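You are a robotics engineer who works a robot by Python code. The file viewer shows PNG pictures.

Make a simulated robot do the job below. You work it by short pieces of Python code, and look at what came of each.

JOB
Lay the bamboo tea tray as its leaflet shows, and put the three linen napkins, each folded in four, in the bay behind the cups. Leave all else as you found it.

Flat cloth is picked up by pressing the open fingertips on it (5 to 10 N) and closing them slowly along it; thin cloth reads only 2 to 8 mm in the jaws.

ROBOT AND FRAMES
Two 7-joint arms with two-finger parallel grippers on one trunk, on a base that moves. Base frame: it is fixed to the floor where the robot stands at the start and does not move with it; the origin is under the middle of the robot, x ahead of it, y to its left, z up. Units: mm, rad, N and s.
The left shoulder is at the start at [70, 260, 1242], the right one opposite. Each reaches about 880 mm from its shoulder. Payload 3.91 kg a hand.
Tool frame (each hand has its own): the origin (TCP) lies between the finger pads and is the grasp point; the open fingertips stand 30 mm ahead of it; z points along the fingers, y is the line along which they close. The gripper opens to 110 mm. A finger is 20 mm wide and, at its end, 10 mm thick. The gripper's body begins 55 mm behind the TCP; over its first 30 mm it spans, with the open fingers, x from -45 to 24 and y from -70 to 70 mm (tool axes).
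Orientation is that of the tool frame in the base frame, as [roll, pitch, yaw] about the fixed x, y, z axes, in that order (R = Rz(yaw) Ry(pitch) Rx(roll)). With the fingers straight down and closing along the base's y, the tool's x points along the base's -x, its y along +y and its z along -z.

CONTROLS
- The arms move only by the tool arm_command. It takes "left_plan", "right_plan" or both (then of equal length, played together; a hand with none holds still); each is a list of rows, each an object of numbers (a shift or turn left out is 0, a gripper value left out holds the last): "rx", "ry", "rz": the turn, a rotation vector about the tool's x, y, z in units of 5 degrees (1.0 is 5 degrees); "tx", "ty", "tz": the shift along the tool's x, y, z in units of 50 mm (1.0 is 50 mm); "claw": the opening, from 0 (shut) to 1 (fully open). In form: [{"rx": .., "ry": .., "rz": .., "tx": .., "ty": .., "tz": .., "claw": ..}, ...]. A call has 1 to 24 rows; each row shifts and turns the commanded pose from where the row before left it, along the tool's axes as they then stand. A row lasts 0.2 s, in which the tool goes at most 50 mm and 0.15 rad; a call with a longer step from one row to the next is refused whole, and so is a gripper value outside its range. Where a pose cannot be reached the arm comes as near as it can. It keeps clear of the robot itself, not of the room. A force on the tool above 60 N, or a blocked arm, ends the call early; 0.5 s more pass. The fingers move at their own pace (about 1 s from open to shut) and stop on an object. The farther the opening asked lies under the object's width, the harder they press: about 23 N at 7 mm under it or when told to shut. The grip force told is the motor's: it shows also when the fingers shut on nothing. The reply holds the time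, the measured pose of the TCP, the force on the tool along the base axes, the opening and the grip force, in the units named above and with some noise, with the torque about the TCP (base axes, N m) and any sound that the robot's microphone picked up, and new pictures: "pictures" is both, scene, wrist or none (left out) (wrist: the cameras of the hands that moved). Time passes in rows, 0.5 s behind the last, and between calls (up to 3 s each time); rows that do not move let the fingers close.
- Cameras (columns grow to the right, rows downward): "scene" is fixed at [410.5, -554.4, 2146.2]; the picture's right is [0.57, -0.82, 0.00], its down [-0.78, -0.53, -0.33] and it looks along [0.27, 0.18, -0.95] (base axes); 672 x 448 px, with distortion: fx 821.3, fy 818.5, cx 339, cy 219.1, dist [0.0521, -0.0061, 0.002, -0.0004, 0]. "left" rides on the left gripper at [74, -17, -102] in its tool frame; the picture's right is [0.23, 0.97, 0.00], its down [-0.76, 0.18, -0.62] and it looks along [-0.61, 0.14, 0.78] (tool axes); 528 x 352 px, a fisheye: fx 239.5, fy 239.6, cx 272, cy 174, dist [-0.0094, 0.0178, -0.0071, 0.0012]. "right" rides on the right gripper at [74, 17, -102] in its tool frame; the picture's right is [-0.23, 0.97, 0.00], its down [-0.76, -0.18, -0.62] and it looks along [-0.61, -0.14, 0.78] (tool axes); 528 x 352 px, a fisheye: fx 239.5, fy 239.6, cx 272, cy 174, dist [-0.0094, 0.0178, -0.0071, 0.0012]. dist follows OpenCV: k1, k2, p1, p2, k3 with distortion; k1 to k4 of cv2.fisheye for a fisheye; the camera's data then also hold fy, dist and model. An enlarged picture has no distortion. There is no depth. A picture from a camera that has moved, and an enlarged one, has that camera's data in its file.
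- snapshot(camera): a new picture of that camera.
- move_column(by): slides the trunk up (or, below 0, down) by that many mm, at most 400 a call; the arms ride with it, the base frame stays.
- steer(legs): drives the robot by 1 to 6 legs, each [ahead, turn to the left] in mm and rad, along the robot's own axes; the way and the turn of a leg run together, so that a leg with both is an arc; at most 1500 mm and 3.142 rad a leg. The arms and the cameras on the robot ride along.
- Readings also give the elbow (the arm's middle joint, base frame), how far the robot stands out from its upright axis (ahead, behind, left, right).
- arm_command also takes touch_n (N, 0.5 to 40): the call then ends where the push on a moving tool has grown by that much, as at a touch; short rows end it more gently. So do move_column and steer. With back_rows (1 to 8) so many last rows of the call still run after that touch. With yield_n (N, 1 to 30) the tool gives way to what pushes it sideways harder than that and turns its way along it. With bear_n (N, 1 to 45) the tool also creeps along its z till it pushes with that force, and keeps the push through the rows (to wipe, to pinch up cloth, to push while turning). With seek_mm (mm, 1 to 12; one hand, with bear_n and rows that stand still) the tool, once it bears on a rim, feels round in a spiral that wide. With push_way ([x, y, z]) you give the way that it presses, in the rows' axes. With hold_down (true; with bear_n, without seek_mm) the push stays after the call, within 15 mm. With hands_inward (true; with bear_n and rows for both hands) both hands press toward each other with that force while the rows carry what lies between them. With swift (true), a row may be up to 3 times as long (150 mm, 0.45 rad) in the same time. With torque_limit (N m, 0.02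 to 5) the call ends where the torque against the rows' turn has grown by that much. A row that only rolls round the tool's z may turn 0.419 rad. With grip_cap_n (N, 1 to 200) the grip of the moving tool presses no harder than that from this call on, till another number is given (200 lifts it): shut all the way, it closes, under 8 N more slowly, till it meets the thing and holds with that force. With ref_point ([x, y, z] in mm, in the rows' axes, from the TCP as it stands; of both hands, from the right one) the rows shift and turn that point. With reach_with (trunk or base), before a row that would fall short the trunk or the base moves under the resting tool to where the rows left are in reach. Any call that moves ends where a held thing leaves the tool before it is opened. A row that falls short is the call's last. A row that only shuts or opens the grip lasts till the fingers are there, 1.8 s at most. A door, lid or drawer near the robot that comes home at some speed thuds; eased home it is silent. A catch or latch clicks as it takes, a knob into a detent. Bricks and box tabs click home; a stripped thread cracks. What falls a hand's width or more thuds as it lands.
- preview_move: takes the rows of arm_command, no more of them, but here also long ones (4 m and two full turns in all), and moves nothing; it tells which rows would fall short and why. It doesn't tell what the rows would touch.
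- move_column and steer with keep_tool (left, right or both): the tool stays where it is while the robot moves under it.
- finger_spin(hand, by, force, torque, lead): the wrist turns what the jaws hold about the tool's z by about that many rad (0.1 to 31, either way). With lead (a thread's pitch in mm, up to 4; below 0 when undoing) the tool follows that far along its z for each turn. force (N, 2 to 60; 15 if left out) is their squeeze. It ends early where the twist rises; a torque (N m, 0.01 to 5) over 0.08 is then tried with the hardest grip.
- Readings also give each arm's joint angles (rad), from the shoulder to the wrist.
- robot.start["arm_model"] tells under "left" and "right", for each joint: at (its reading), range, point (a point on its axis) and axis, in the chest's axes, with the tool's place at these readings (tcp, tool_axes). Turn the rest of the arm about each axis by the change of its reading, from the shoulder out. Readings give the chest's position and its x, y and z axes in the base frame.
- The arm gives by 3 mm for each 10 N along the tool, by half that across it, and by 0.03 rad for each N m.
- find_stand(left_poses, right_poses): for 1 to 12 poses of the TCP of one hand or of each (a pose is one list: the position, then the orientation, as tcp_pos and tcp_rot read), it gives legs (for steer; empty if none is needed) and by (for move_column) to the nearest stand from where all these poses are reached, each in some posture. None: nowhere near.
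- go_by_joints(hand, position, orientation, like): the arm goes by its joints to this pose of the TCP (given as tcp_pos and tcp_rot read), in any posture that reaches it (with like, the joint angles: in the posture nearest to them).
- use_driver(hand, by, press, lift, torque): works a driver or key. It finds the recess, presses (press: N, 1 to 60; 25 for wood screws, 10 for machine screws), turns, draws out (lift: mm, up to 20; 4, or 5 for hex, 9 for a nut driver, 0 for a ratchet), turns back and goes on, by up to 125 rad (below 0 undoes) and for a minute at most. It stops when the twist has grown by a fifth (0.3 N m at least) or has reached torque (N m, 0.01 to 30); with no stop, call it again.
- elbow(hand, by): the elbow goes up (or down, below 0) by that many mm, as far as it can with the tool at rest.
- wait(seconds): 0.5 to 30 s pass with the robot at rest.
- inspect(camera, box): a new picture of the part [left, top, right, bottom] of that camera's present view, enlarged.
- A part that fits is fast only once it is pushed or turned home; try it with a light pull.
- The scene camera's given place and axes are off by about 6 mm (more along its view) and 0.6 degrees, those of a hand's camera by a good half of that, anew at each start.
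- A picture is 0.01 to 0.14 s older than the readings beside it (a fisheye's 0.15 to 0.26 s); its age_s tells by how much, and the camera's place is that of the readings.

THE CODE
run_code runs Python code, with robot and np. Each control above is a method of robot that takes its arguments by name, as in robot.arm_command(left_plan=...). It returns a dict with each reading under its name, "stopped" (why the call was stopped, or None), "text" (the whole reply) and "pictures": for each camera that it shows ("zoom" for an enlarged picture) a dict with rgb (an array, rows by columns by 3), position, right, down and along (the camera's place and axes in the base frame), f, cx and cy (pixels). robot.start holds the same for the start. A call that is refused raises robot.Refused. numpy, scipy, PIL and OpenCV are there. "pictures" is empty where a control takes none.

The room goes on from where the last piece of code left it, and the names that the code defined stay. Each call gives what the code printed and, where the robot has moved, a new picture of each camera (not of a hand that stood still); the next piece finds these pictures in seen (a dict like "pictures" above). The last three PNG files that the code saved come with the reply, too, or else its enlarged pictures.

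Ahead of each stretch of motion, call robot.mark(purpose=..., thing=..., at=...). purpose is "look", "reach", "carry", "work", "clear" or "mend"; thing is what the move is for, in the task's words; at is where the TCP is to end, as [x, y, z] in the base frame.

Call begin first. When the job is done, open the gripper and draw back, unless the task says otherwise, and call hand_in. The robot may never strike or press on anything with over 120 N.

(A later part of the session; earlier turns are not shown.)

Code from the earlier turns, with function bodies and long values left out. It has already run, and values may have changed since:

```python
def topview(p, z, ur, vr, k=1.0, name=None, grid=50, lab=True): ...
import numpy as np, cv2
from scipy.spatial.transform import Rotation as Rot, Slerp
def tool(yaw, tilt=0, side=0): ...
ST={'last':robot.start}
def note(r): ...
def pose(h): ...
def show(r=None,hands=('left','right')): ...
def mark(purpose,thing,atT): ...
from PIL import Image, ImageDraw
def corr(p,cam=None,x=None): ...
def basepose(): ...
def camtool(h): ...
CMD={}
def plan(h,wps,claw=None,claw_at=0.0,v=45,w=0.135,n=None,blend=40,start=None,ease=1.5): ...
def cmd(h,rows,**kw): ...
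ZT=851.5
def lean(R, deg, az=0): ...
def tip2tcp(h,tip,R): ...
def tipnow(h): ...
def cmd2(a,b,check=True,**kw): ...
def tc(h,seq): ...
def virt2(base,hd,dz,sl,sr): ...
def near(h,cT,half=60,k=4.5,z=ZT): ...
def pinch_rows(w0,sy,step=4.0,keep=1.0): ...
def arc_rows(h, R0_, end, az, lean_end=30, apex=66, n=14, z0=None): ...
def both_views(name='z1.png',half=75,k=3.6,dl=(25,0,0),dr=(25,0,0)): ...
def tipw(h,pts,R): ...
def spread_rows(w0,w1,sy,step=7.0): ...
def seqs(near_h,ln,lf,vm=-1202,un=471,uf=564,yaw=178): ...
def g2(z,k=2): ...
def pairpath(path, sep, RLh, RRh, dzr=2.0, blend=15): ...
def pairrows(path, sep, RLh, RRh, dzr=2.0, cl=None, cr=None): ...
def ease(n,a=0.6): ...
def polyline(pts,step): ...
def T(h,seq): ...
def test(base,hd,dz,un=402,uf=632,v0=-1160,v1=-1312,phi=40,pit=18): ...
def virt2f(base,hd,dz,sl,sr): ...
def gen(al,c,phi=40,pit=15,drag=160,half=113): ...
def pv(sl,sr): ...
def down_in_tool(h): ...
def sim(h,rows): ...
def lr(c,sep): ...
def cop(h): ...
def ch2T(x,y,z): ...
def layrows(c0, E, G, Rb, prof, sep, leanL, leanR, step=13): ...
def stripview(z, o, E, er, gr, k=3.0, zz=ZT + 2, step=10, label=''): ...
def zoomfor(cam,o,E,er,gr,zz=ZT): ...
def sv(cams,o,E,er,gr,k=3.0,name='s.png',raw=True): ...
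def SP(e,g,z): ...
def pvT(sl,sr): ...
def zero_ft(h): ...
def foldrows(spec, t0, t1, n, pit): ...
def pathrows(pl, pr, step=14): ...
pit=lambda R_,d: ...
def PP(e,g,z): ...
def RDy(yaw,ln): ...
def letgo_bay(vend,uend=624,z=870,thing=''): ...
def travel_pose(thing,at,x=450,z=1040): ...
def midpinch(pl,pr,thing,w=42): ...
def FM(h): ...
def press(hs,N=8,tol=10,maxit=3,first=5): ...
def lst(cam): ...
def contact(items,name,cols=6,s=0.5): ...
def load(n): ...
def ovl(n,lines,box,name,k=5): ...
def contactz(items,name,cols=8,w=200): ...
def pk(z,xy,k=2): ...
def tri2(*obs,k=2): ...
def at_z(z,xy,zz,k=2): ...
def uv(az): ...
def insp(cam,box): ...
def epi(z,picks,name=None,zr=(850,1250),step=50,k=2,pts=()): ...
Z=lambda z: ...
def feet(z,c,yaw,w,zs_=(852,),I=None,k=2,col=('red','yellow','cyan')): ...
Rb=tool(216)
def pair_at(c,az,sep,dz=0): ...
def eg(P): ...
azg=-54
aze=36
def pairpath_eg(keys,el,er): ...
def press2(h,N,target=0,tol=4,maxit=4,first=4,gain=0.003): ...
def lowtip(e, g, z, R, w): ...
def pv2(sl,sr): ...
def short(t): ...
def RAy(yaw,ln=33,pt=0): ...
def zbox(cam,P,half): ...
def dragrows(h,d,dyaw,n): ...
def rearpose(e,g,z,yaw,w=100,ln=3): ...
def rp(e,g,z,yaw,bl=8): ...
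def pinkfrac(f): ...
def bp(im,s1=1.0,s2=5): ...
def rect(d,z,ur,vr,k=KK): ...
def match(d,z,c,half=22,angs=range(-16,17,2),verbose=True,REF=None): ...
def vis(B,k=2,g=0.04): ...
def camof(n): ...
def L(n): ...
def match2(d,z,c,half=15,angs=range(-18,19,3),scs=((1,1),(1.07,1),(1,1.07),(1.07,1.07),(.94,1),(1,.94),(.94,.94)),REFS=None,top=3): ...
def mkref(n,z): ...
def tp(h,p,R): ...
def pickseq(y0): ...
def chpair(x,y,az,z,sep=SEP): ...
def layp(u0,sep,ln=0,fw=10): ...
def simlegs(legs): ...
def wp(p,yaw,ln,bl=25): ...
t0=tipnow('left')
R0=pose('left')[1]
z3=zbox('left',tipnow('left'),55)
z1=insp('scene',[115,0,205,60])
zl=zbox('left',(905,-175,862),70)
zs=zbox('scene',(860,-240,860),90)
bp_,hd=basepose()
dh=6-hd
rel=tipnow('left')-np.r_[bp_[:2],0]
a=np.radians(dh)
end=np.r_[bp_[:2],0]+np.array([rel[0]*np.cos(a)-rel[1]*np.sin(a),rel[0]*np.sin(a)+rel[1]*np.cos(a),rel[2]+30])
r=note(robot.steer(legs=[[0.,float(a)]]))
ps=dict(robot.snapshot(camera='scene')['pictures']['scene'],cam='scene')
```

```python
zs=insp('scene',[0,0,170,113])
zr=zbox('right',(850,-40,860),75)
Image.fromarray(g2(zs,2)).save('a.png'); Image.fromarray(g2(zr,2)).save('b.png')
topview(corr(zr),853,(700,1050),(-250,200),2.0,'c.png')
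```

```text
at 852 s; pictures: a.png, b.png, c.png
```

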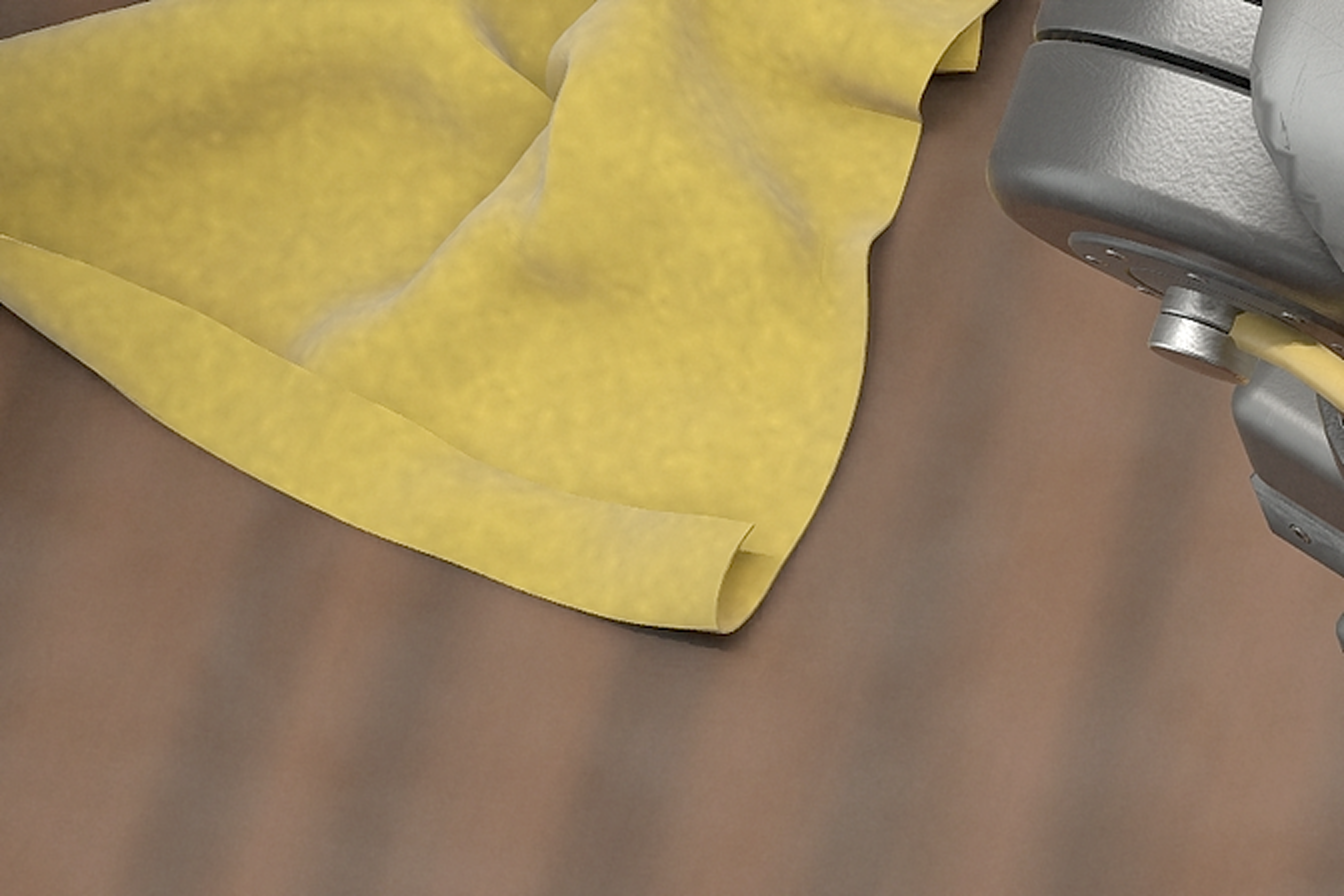

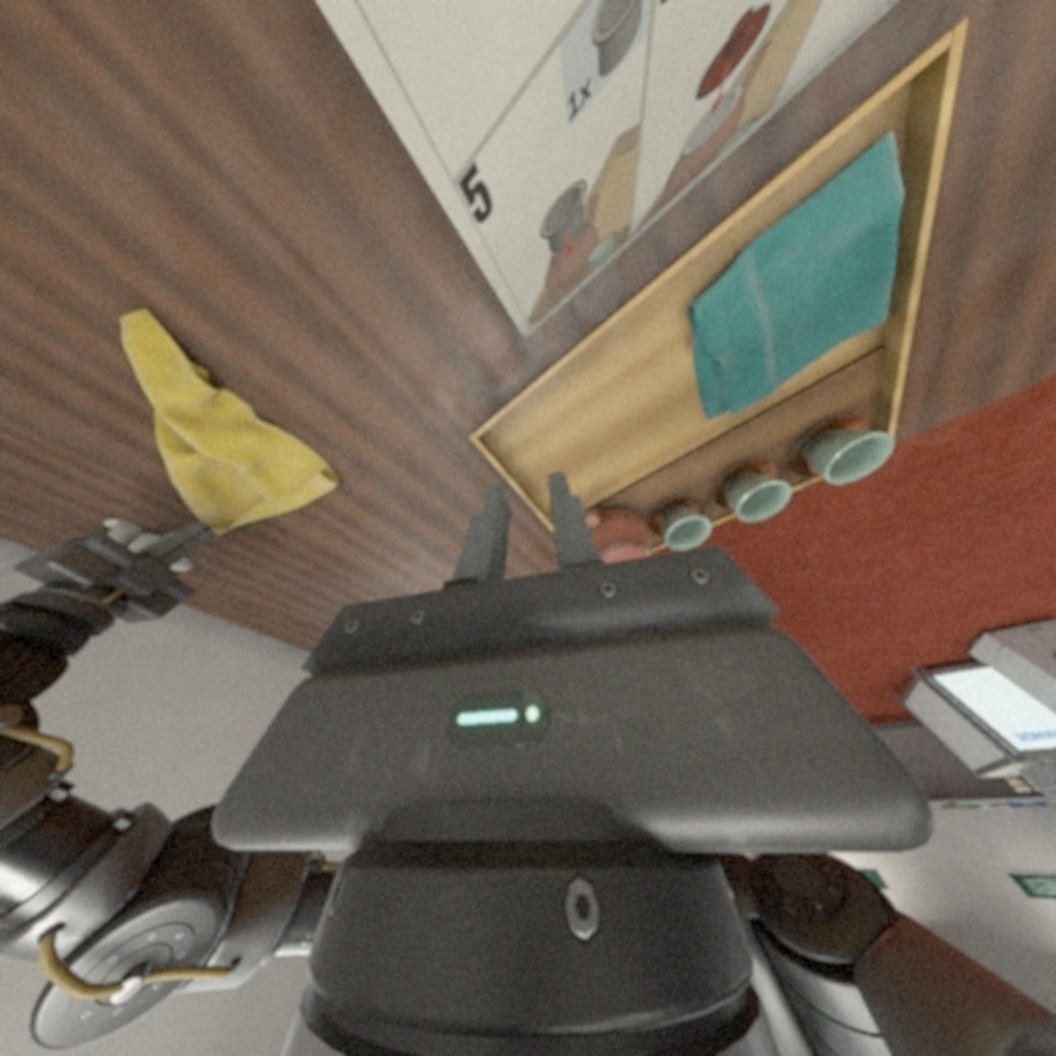

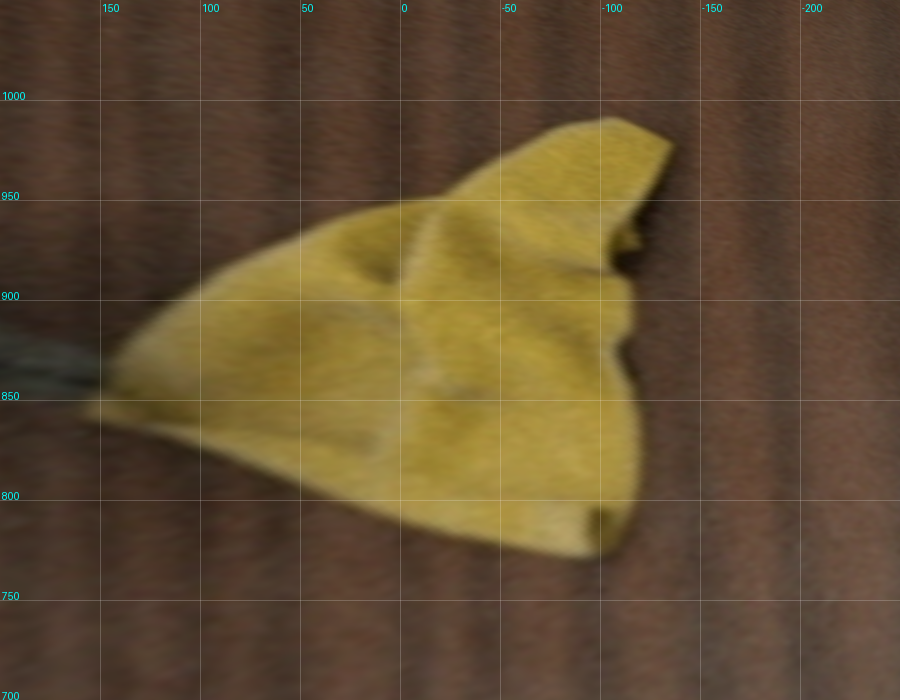

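```python
for nm,xy in (('B',(754,524)),('back',(718,605)),('bot',(738,630)),('hem1',(600,500)),('back1',(560,603)),('hem2',(400,412)),('back2',(350,522)),('side',(850,440))):
    print(nm,[at_z(zs,xy,h).round(0) for h in (852,862,872)])
tri2((zs,(754,524)),(zr,(321,471)))
tri2((zs,(738,630)),(zr,(339,484)))
print(Rot.from_matrix(Rb.T@tool(216)).magnitude())
for yaw in (262,250):
    R=tool(yaw)
    rows=plan('right',[(tip2tcp('right',(760,-150,990),R),R,40),(tip2tcp('right',(786,-88,900),R),R,10),(tip2tcp('right',(786,-88,856),R),R)])
    print(len(rows),robot.preview_move(right_plan=rows[:24])['text'][:300])
```

```text
B [array([ 804., -104.,  852.]), array([ 799., -108.,  862.]), array([ 794., -113.,  872.])]
back [array([ 782., -102.,  852.]), array([ 777., -106.,  862.]), array([ 772., -111.,  872.])]
bot [array([ 777., -108.,  852.]), array([ 772., -113.,  862.]), array([ 767., -117.,  872.])]
hem1 [array([803., -68., 852.]), array([798., -73., 862.]), array([793., -77., 872.])]
back1 [array([775., -67., 852.]), array([771., -72., 862.]), array([766., -76., 872.])]
hem2 [array([815., -16., 852.]), array([810., -21., 862.]), array([805., -27., 872.])]
back2 [array([786., -14., 852.]), array([781., -19., 862.]), array([776., -24., 872.])]
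side [array([ 829., -119.,  852.]), array([ 824., -123.,  862.]), array([ 818., -127.,  872.])]
[ 794.7 -111.4  867.4] [1.2 1.2]
[ 768.9 -115.5  869.6] [0.6 0.6]
0.0
19 every row is in reach
17 every row is in reach
at 852 s; pictures: scene
```

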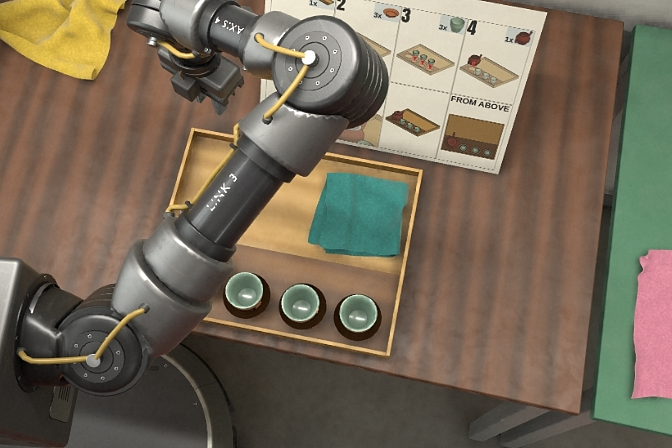

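```python
zs=insp('scene',[0,0,170,113])
zr=zbox('right',(800,-90,860),30)
Image.fromarray(g2(zs,2)).save('a.png'); Image.fromarray(g2(zr,2)).save('b.png')
```

```text
at 852 s; pictures: a.png, b.png
```

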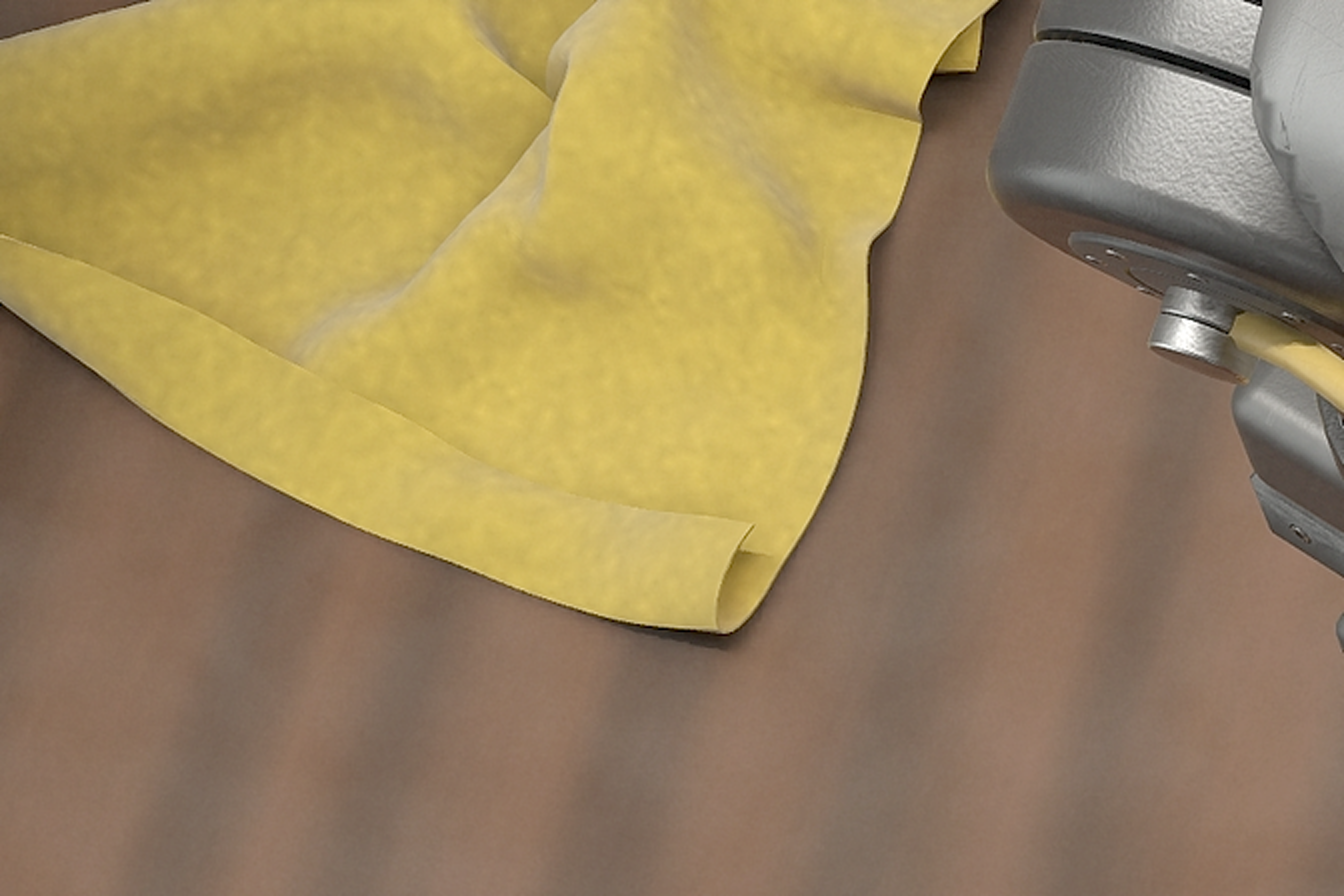

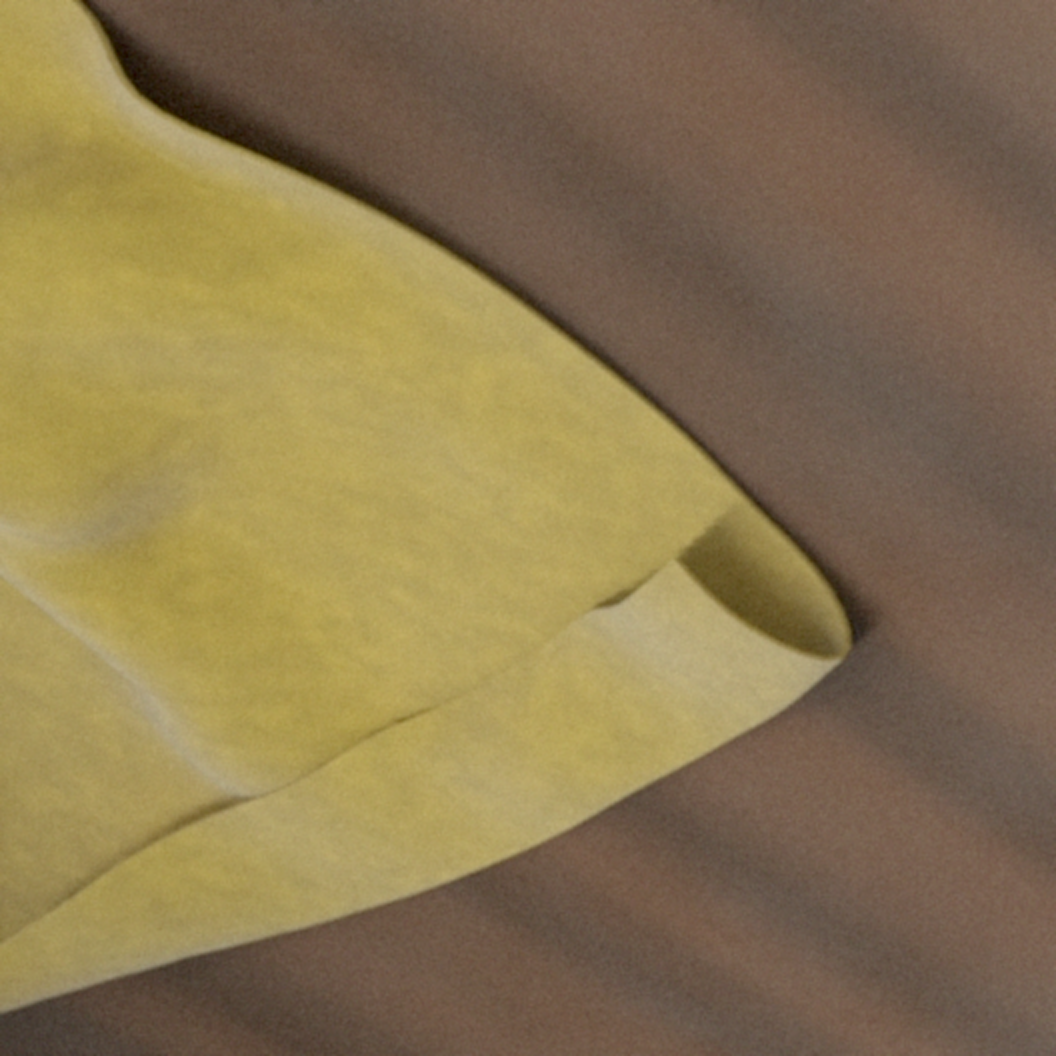

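```python
Bq=tri2((zs,(754,524)),(zr,(678,558)))
tri2((zs,(735,632)),(zr,(850,650)))
tri2((zs,(718,605)),(zr,(790,645)))
tri2((zs,(772,555)),(zr,(725,515)))
I=epi(zr,[(zs,(754,524)),(zs,(733,552)),(zs,(718,595)),(zs,(722,628)),(zs,(742,628)),(zs,(765,595)),(zs,(790,553)),(zs,(850,440))],'a.png',zr=(850,890),step=10)
```

```text
[ 794.3 -111.9  869.8] [0.4 0.4]
[ 770.4 -113.1  864.8] [0.3 0.3]
[ 776.2 -107.4  865.4] [0.7 0.7]
[ 795.1 -111.7  855.9] [0.3 0.3]
at 852 s; pictures: a.png
```

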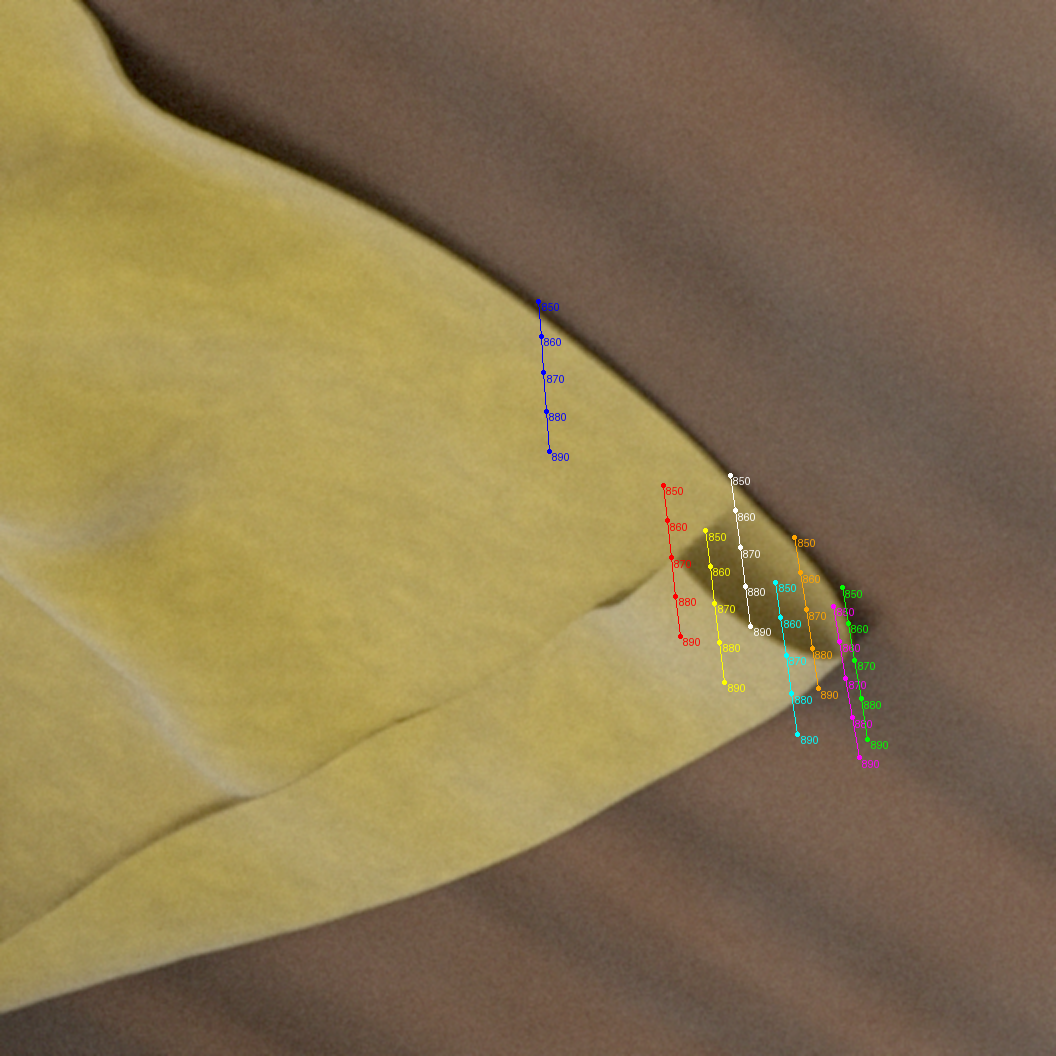

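```python
R=tool(268)
wr=[(tip2tcp('right',(770,-150,950),R),R,40),(tip2tcp('right',(782,-102,893),R),R)]
rows=plan('right',wr,claw=44,v=42)
print(len(rows),robot.preview_move(right_plan=rows[:24])['text'][:200])
mark('reach','yellow napkin',tip2tcp('right',(782,-102,855),R))
r=cmd('right',rows); show(r)
zr=zbox('right',(782,-100,862),60); zs=insp('scene',[0,0,170,113])
feet(zr,(782,-102),268,44,zs_=(855,870)).save('a.png'); Image.fromarray(g2(zs,1)).save('b.png')
```

```text
18 every row is in reach
t 856.2 stopped: None
left T [854.3 133.7 896.1] yaw -116.9 z [0.017, 0.036, -0.999] F [ 0.2  0.  -0.6] M [-0.02  0.03 -0.03] w 1.8 g 7.1 q [ 1.56 -0.06 -2.41  0.49 -1.09  0.67  0.15] elb [ 601.  128. 1209.]
right T [ 782.2 -101.2  921.9] yaw -92.0 z [-0.004, -0.002, -1.0] F [ 0.5 -0.1 -0.2] M [ 0.01  0.07 -0.01] w 43.7 g 0.1 q [ 1.74 -0.12 -2.21  1.12 -1.03  0.43 -1.69] elb [ 643. -279. 1280.]
  | right joints allow a turn about the tool's z of: [4.887, -1.571]
  | stops so far: 5, the hardest at 73 N
at 856 s; pictures: scene, right, a.png, b.png
```

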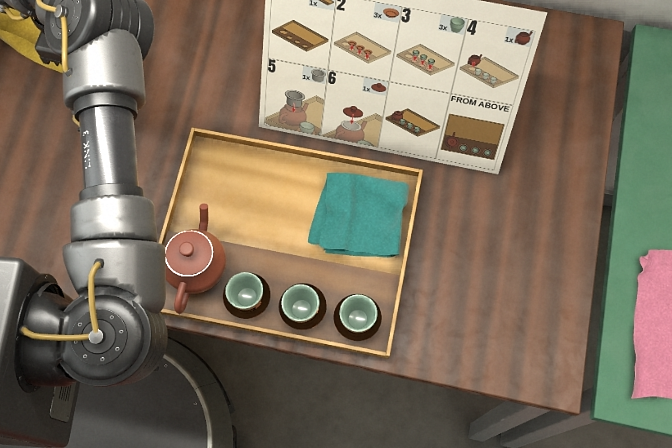

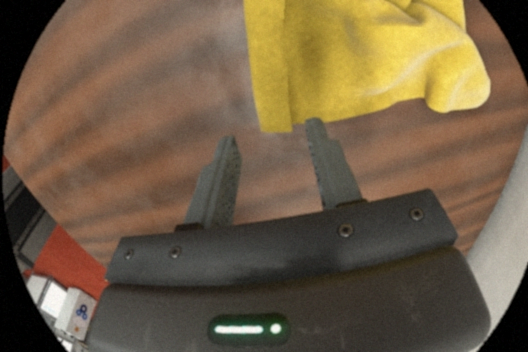

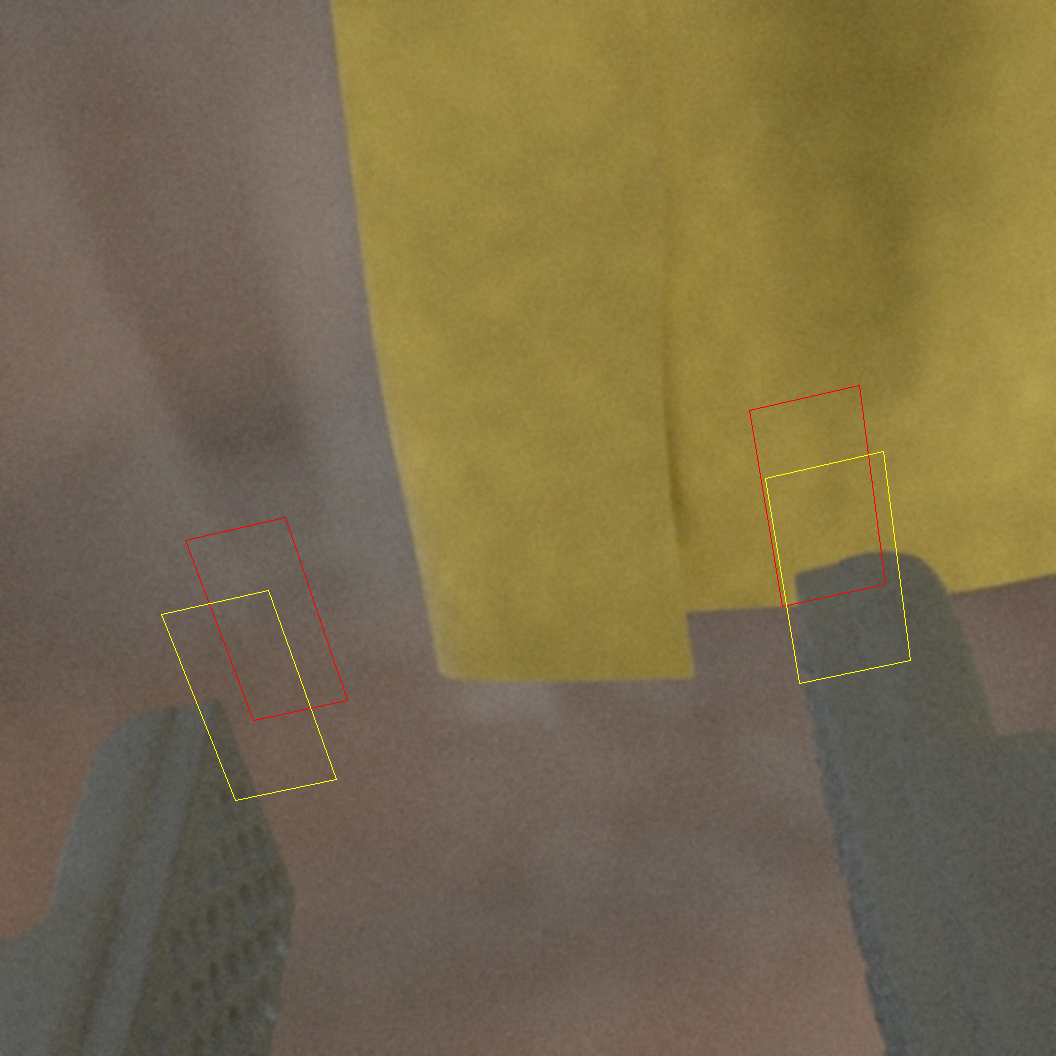

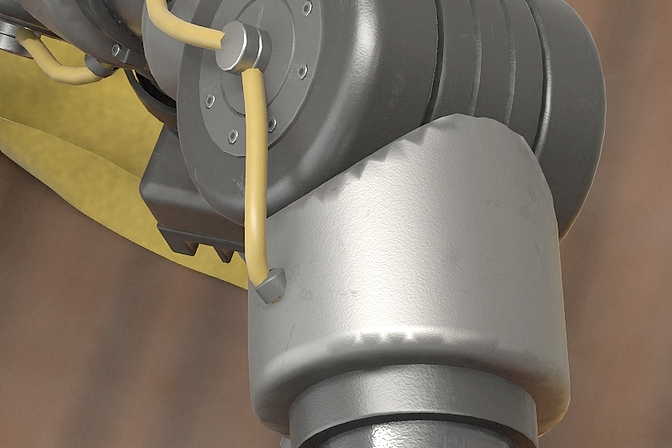

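```python
R=tool(270)
wr=tipw('right',[(781,-100.5,854.5)],R)
rows=plan('right',wr,v=16)
rows+= [{}]+[dict(claw=x/110) for x in (36,28,20,14,8,0)]+[{},{}]
mark('reach','yellow napkin',wr[-1][0])
r=cmd('right',rows); show(r); print(tipnow('right'))
zr=zbox('right',(782,-100,862),60); zl=zbox('left',(782,-100,862),30)
Image.fromarray(np.hstack([g2(zr,1.5),g2(zl,1.5)])).save('a.png')
```

```text
t 860.1 stopped: None
left T [854.1 133.8 896. ] yaw -116.9 z [0.017, 0.036, -0.999] F [ 0.1  0.1 -0.5] M [-0.02  0.02 -0.03] w 1.8 g 7.0 q [ 1.56 -0.06 -2.41  0.49 -1.09  0.67  0.15] elb [ 601.  127. 1209.]
right T [ 780.8 -101.8  883.1] yaw -90.2 z [0.002, -0.004, -1.0] F [-0.1  0.4  0.3] M [-0.02  0.01 -0.02] w 8.4 g 19.1 q [ 1.64 -0.12 -2.19  1.05 -1.04  0.35 -1.77] elb [ 645. -277. 1245.]
  | right joints allow a turn about the tool's z of: [5.061, -1.396]
  | stops so far: 5, the hardest at 73 N
[ 780.93 -101.07  854.1 ]
at 860 s; pictures: scene, right, a.png
```

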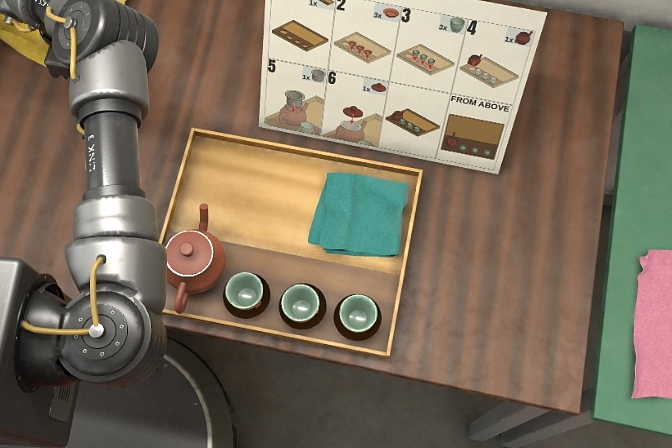

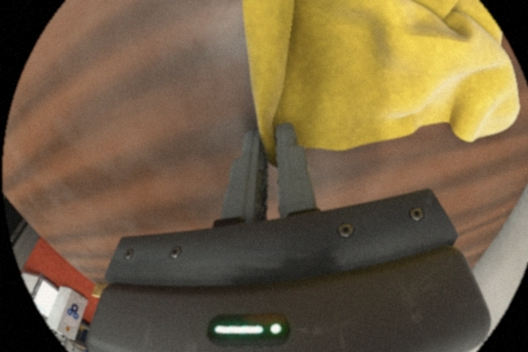

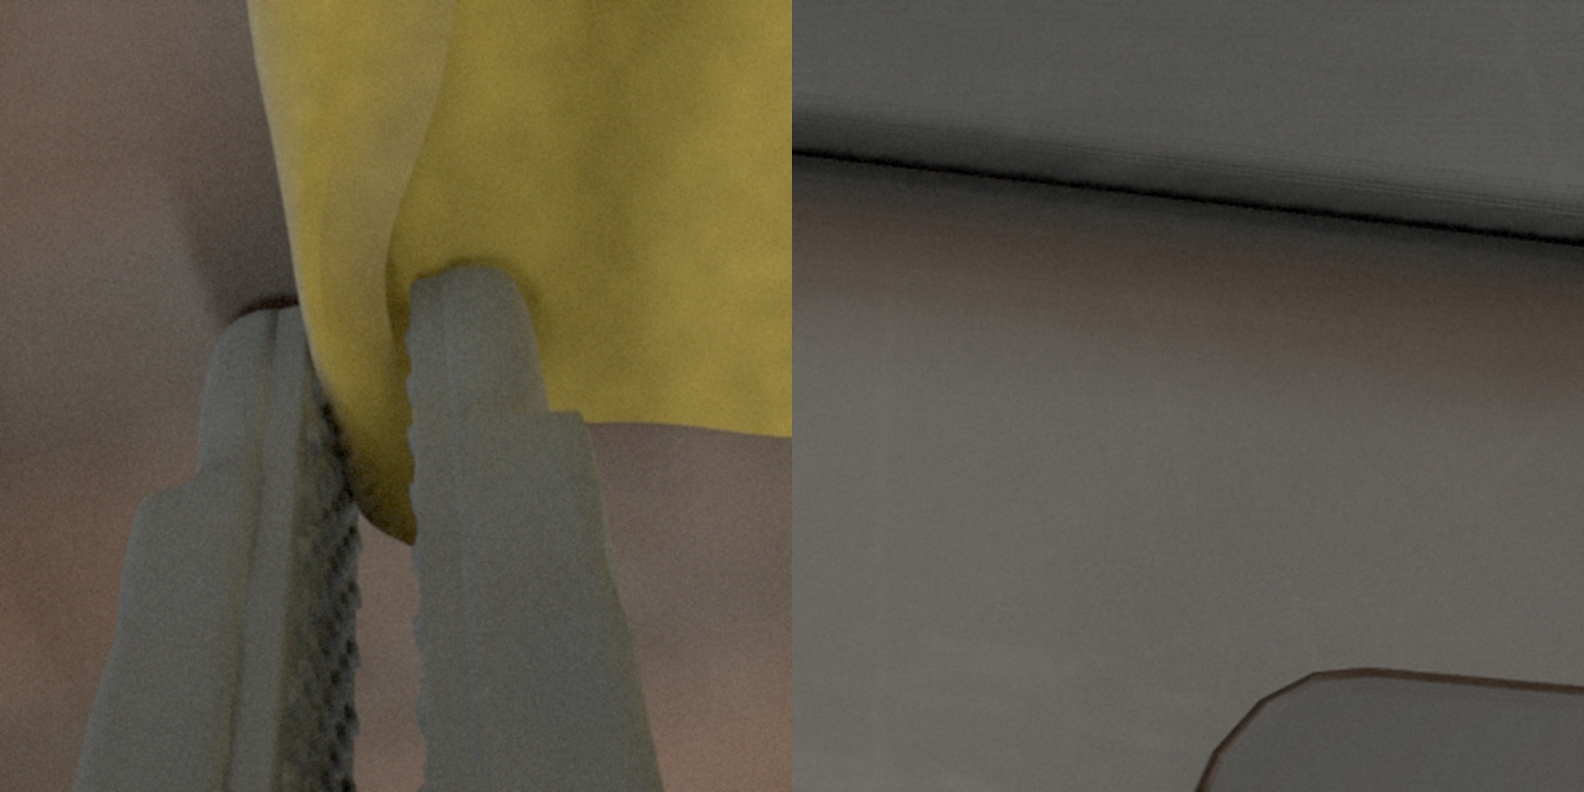

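```python
OA=np.array([600.,-147.,0.])
tl,tr=tipnow('left'),tipnow('right'); c0=(tl+tr)/2; print(np.linalg.norm(tl-tr))
pl=[(tl,pose('left')[1])]; pr=[(tr,pose('right')[1])]
c1=SP(135,45,1160)
for s,az,sep,zf in ((0.08,70,244,0.2),(0.3,62,242,0.5),(0.65,49,242,0.8),(1,36,242,1)):
    c=c0+(c1-c0)*s; c[2]=c0[2]+(c1[2]-c0[2])*zf
    a,b=pair_at(c,az,sep); k=(72.5-az)/36.5
    pl.append((a,tool(243+(216-243)*k))); pr.append((b,tool(270+(216-270)*k)))
a,b=pathrows(pl,pr,step=24); print(len(a))
zero_ft('left'); zero_ft('right')
mark('carry','yellow napkin',tip2tcp('left',pl[-1][0],Rb))
r=cmd2(a,b); print(tipnow('left'),tipnow('right'))
zs=zbox('scene',c1-Z(130),110); Image.fromarray(g2(zs,1.5)).save('a.png')
```

```text
247.3658862823822
15
NOT MOVED left hand would fall short: row 12, 13, 14 (row 12: joint 3 at its end (1 is at the shoulder); short by 25.0 mm and 0.052 rad; the last pose is in reach with the trunk moved by 50.0 mm; with reach_with the robot looks for a place from which the rows are in reach)
Traceback (most recent call last):
  File "code394", line 12, in <module>
    r=cmd2(a,b); print(tipnow('left'),tipnow('right'))
  File "code90", line 17, in cmd2
    if 'every row' not in t: print('NOT MOVED',t); raise RuntimeError('reach')
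                                                   ^^^^^^^^^^^^^^^^^^^^^^^^^^^
RuntimeError: reach
at 860 s; pictures: scene
```

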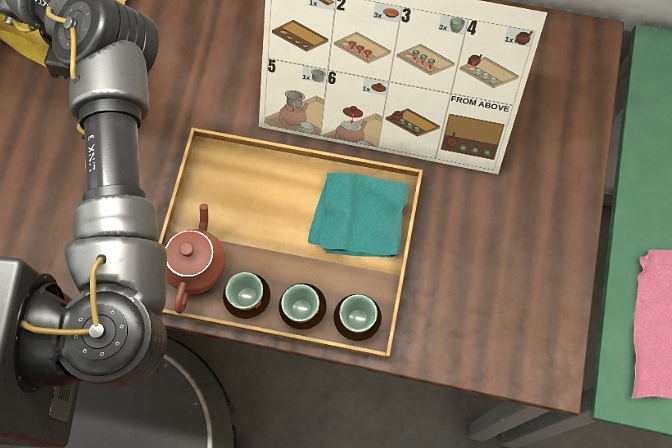

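```python
def hangpath(c1,sepf=242,ln=0,azl=0):
    tl,tr=tipnow('left'),tipnow('right'); c0=(tl+tr)/2
    pl=[(tl,pose('left')[1])]; pr=[(tr,pose('right')[1])]
    for s,az,sep,zf in ((0.08,70,244,0.2),(0.3,62,sepf,0.5),(0.65,49,sepf,0.8),(1,36,sepf,1)):
        c=c0+(c1-c0)*s; c[2]=c0[2]+(c1[2]-c0[2])*zf
        a,b=pair_at(c,az,sep); k=(72.5-az)/36.5
        pl.append((a,lean(tool(243+(216-243)*k),ln*zf,azl))); pr.append((b,lean(tool(270+(216-270)*k),ln*zf,azl)))
    return pl,pr
for oa in ((600,-147),(580,-147),(560,-147),(560,-120)):
  for ln in (0,12):
    OA=np.array([oa[0],oa[1],0.])
    pl,pr=hangpath(SP(135,45,1155),ln=ln,azl=azg)
    for g,h in ((75,262),(10,220),(-85,160),(-130,113),(-170,60),(-196,12)):
        R=lean(Rb,ln,azg); pl.append((SP(260,g,ZT+h),R)); pr.append((SP(10,g,ZT+h),R))
    print(oa,ln,pv2(pl[1:],pr[1:])[:330])
for i in range(380,395):
    pass
import glob; print(sorted(glob.glob('*'))[:50])
```

```text
(600, -147) 0 left hand would fall short: row 4, 5 (row 4: joint 3 at its end (1 is at the shoulder); short by 86.0 mm and 0.157 rad; another posture of the arm reaches the last pose; with reach_with the robot looks for a place from which the rows are in reach)
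(600, -147) 12 right hand would fall short: row 9, 10 (row 9: joint 2, 5 at its end (1 is at the shoulder); short by 34.0 mm and 0.0 rad; no clear posture reaches the last pose from here; it does with the tool turned by [0.14, 0.227, 0.0] rad about the base axes; with reach_with the robot looks for a place from which the rows are in reach)
(580, -147) 0 left hand would fall short: row 5 (row 5: joint 3 at its end (1 is at the shoulder); short by 34.0 mm and 0.0 rad; another posture of the arm reaches the last pose; with reach_with the robot looks for a place from which the rows are in reach)
(580, -147) 12 right hand would fall short: row 9, 10 (row 9: joint 2, 5 at its end (1 is at the shoulder); short by 46.0 mm and 0.0 rad; no clear posture reaches the last pose from here; it does with the tool turned by [0.14, 0.227, 0.0] rad about the base axes; with reach_with the robot looks for a place from which the rows are in reach)
(560, -147) 0 OK
(560, -147) 12 right hand would fall short: row 9, 10 (row 9: joint 2, 5 at its end (1 is at the shoulder); short by 63.0 mm and 0.0 rad; no clear posture reaches the last pose from here; it does with the tool turned by [0.14, 0.227, 0.0] rad about the base axes; with reach_with the robot looks for a place from which the rows are in reach)
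(560, -120) 0 right hand would fall short: row 10 (row 10: joint 2, 5 at its end (1 is at the shoulder); short by 47.0 mm and 0.0 rad; the last pose is in reach with the trunk moved by -400.0 mm; with reach_with the robot looks for a place from which the rows are in reach)
(560, -120) 12 right hand would fall short: row 8, 9, 10 (row 8: joint 2, 5 at its end (1 is at the shoulder); short by 23.0 mm and 0.0 rad; no clear posture reaches the last pose from here; it does with the tool turned by [0.262, 0.454, 0.0] rad about the base axes; with reach_with the robot looks for a place from which the rows are in reach)
['a.png', 'b.png', 'c.png', 'lib.py', 'now.json', 'pics', 'printed.txt', 'raw.png', 's.png', 'z0.png', 'z1.png', 'z2.png', 'z3.png']
at 860 s; pictures: scene
```

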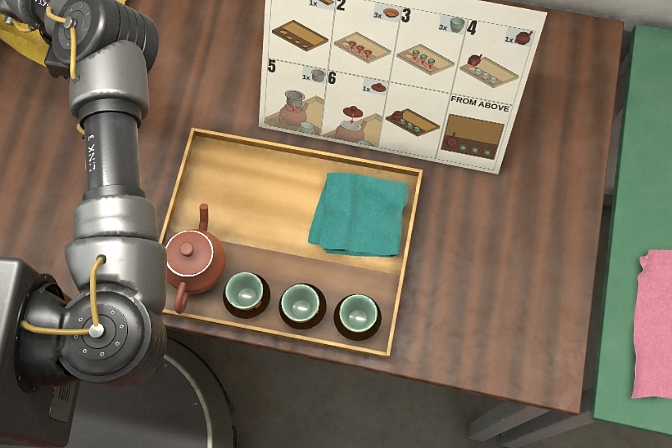

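```python
import linecache,re
ks=sorted([k for k in linecache.cache if re.match(r'code\d+$',k)],key=lambda k:int(k[4:]))
print(len(ks),ks[-1])
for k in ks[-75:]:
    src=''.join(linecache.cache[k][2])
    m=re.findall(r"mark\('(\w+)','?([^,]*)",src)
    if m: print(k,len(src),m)
```

```text
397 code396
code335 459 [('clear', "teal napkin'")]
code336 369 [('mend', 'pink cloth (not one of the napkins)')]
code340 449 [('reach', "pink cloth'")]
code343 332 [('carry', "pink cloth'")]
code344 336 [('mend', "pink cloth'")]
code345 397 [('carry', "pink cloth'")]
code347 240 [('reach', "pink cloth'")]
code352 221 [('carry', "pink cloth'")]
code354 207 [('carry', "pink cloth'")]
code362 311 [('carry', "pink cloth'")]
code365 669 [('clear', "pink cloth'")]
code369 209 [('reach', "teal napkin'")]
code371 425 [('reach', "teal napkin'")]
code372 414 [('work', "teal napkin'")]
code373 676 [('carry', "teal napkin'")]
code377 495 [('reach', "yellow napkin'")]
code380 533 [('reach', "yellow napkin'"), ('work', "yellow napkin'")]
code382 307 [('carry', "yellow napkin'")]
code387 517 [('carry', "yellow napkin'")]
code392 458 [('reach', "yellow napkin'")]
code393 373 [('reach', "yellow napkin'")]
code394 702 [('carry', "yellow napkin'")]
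at 860 s; pictures: none, as the robot has not moved
```

```python
out=''
for k in ks:
    n=int(k[4:])
    if 60<=n<=215:
        src=''.join(linecache.cache[k][2])
        m=re.findall(r"mark\('(\w+)','?([^,]*)",src)
        if m or 'midpinch(' in src or "go('" in src:
            out+=f"{k} {len(src)} {[x[0] for x in m]} {'PINCH' if 'pinch' in src else ''} {'bear' if 'bear_n' in src else ''} {'lay' if 'layrows' in src else ''}\n"
print(out)
print(sorted(glob.glob('pics/*.png'))[-10:],len(glob.glob('pics/*.png')))
```

```text
code62 776 ['clear']   
code65 435 []   
code66 339 []   
code67 612 ['carry']   
code68 353 []   
code72 507 []   
code73 646 ['carry']   
code74 397 []   
code77 514 ['clear']   
code78 804 []   
code79 636 ['carry']   
code80 703 []   
code86 485 ['reach', 'reach']   
code93 692 ['reach']   
code94 413 ['work'] PINCH bear 
code96 327 ['work']   
code99 525 ['mend']   
code101 351 ['work']   
code104 530 ['reach']   
code105 439 ['work'] PINCH bear 
code106 346 ['mend']   
code107 311 []   
code108 422 ['work'] PINCH bear 
code115 536 ['clear']   
code117 178 ['work']   
code118 576 ['reach']   
code119 482 ['reach', 'work'] PINCH bear 
code120 431 ['work']   
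code122 547 ['mend']   
code124 401 ['mend']   
code125 801 ['mend']   
code129 541 ['mend']   
code131 517 ['mend']   
code132 563 ['mend']   
code134 545 [] PINCH bear 
code135 320 []   
code137 154 ['mend']   
code140 193 ['mend']   
code141 613 ['mend']   
code142 275 [] PINCH bear 
code143 235 []   
code144 339 ['mend']   
code145 514 ['mend']   
code146 253 [] PINCH bear 
code147 611 ['mend']   
code149 741 ['mend']   
code150 694 ['mend', 'reach']  bear 
code151 589 ['reach', 'work'] PINCH bear 
code152 533 ['mend']  bear 
code154 276 ['work'] PINCH bear 
code155 533 ['work']   
code160 253 ['carry']   
code162 242 ['carry']   
code163 1004 ['carry']   lay
code164 393 ['carry']   lay
code167 493 ['reach']   
code168 886 ['work']  bear 
code170 966 ['work']   
code172 1261 ['mend']   
code173 595 ['clear']   
code174 699 ['reach']   
code175 466 ['work'] PINCH bear 
code176 386 []   
code177 269 []   
code178 497 ['carry', 'clear']   
code179 561 ['reach']   
code181 691 ['reach', 'work'] PINCH  
code184 685 ['mend', 'work']  bear 
code187 786 ['mend', 'work']  bear 
code189 720 ['look']  bear 
code190 498 []  bear 
code195 365 ['work']  bear 
code197 178 ['mend']   
code198 541 ['reach']   
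code199 300 ['work']  bear 
code210 513 ['clear', 'reach']   
code213 518 []   
code214 451 ['work']  bear 

['pics/988_scene.png', 'pics/991_scene.png', 'pics/992_zoom.png', 'pics/993_right.png', 'pics/994_zoom.png', 'pics/995_left.png', 'pics/995_right.png', 'pics/995_scene.png', 'pics/998_scene.png', 'pics/999_zoom.png'] 1700
at 860 s; pictures: none, as the robot has not moved
```

```python
def short(t): return t if t=='OK' else ' | '.join(m[0][0]+':'+m[1]+' '+m[2][:30]+' '+m[3] for m in re.findall(r'(left|right) hand would fall short: row ([\d, ]+) \(row \d+: ([^;]*); short by ([\d.]+)',t)) or t[:200]
keys=[(75,262),(10,220),(-85,160),(-130,113),(-170,60),(-196,12)]
for oa in ((570,-147),(575,-160),(585,-170)):
  for lnl in (0,8):
    OA=np.array([oa[0],oa[1],0.])
    pl,pr=hangpath(SP(133,45,1150),sepf=245)
    pl[-1]=(pl[-1][0],lean(pl[-1][1],lnl,azg)); pl[-2]=(pl[-2][0],lean(pl[-2][1],lnl*0.7,azg))
    for i,(g,h) in enumerate(keys):
        pl.append((SP(256,g,ZT+h),lean(Rb,lnl*[1,0.7,0.3,0,0,0][i],azg))); pr.append((SP(10,g,ZT+h),lean(Rb,[0,0,3,6,9,12][i],azg+180)))
    ex_l=[(SP(270,-60,856),Rb),(SP(270,-180,998),Rb),(SP(270,0,864),lean(Rb,8,azg+180)),(SP(25,-125,856),lean(tool(305),8,azg)),(SP(140,-120,945),lean(tool(305),8,azg)),(SP(250,-120,865),lean(lean(tool(305),8,azg),-20,aze))]
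    ex_r=[(SP(10,-60,856),Rb),(SP(10,-180,998),lean(Rb,4,azg+180)),(SP(10,0,866),lean(Rb,27,azg+180)),(SP(10,0,864),lean(Rb,33,azg+180)),(SP(140,15,955),RAy(126,25)),(SP(262,0,867),RAy(48,33,18))]
    print(oa,lnl,short(pv2(pl[1:]+ex_l,pr[1:]+ex_r)))
```

```text
(570, -147) 0 OK
(570, -147) 8 OK
(575, -160) 0 l:5 joint 2, 3 at its end (1 is at 18.0
(575, -160) 8 OK
(585, -170) 0 l:4, 5 joint 3 at its end (1 is at th 20.0
(585, -170) 8 OK
at 860 s; pictures: scene
```

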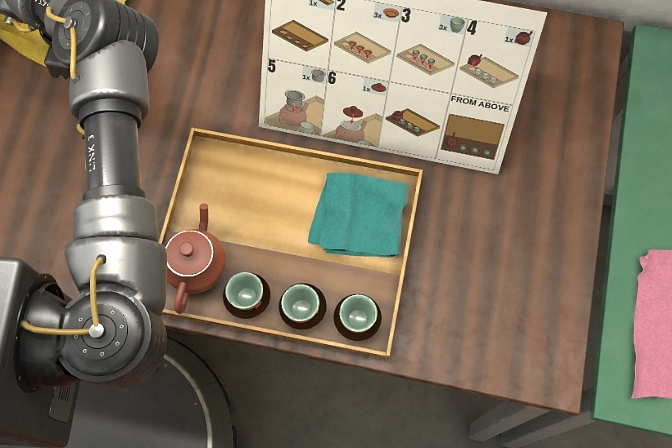

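```python
OA=np.array([570.,-147.,0.])
pl,pr=hangpath(SP(133,45,1150),sepf=245)
pl[-1]=(pl[-1][0],lean(pl[-1][1],5,azg)); pl[-2]=(pl[-2][0],lean(pl[-2][1],3,azg))
a,b=pathrows(pl,pr,step=22); print(len(a))
zero_ft('left'); zero_ft('right')
mark('carry','yellow napkin',tip2tcp('left',pl[-1][0],Rb))
r=cmd2(a+[{}],b+[{}]); print(eg(tipnow('left')),eg(tipnow('right')))
zs=zbox('scene',SP(133,45,1000),110); Image.fromarray(g2(zs,1.5)).save('a.png')
zl=insp('left',[150,0,400,220]); zr=insp('right',[130,0,380,220]); Image.fromarray(np.hstack([g2(zl,1.3),g2(zr,1.3)])).save('b.png')
```

```text
17
t 864.4 stopped: None
left T [ 800.4  -30.5 1180.2] yaw -144.1 z [0.049, -0.074, -0.996] F [-0.2 -0.1 -0.4] M [-0.   -0.01 -0.01] w 1.8 g 7.2 q [ 2.14 -0.13 -2.17  0.93 -1.27  0.86 -0.  ] elb [ 551.   90. 1423.]
right T [ 605.2 -179.4 1179.5] yaw -143.7 z [-0.004, 0.002, -1.0] F [1.1 0.1 0.4] M [-0.01  0.15  0.  ] w 2.3 g 5.1 q [ 2.3   0.26 -1.79  2.03 -1.21  0.62 -0.28] elb [ 571. -425. 1481.]
  | left joints allow a turn about the tool's z of: [3.491, -3.142]
  | right joints allow a turn about the tool's z of: [3.316, -2.793]
  | stops so far: 5, the hardest at 73 N
[ 255.3   44.8 1150.5] [   9.9   46.2 1150.5]
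at 865 s; pictures: scene, right, left, a.png, b.png
```

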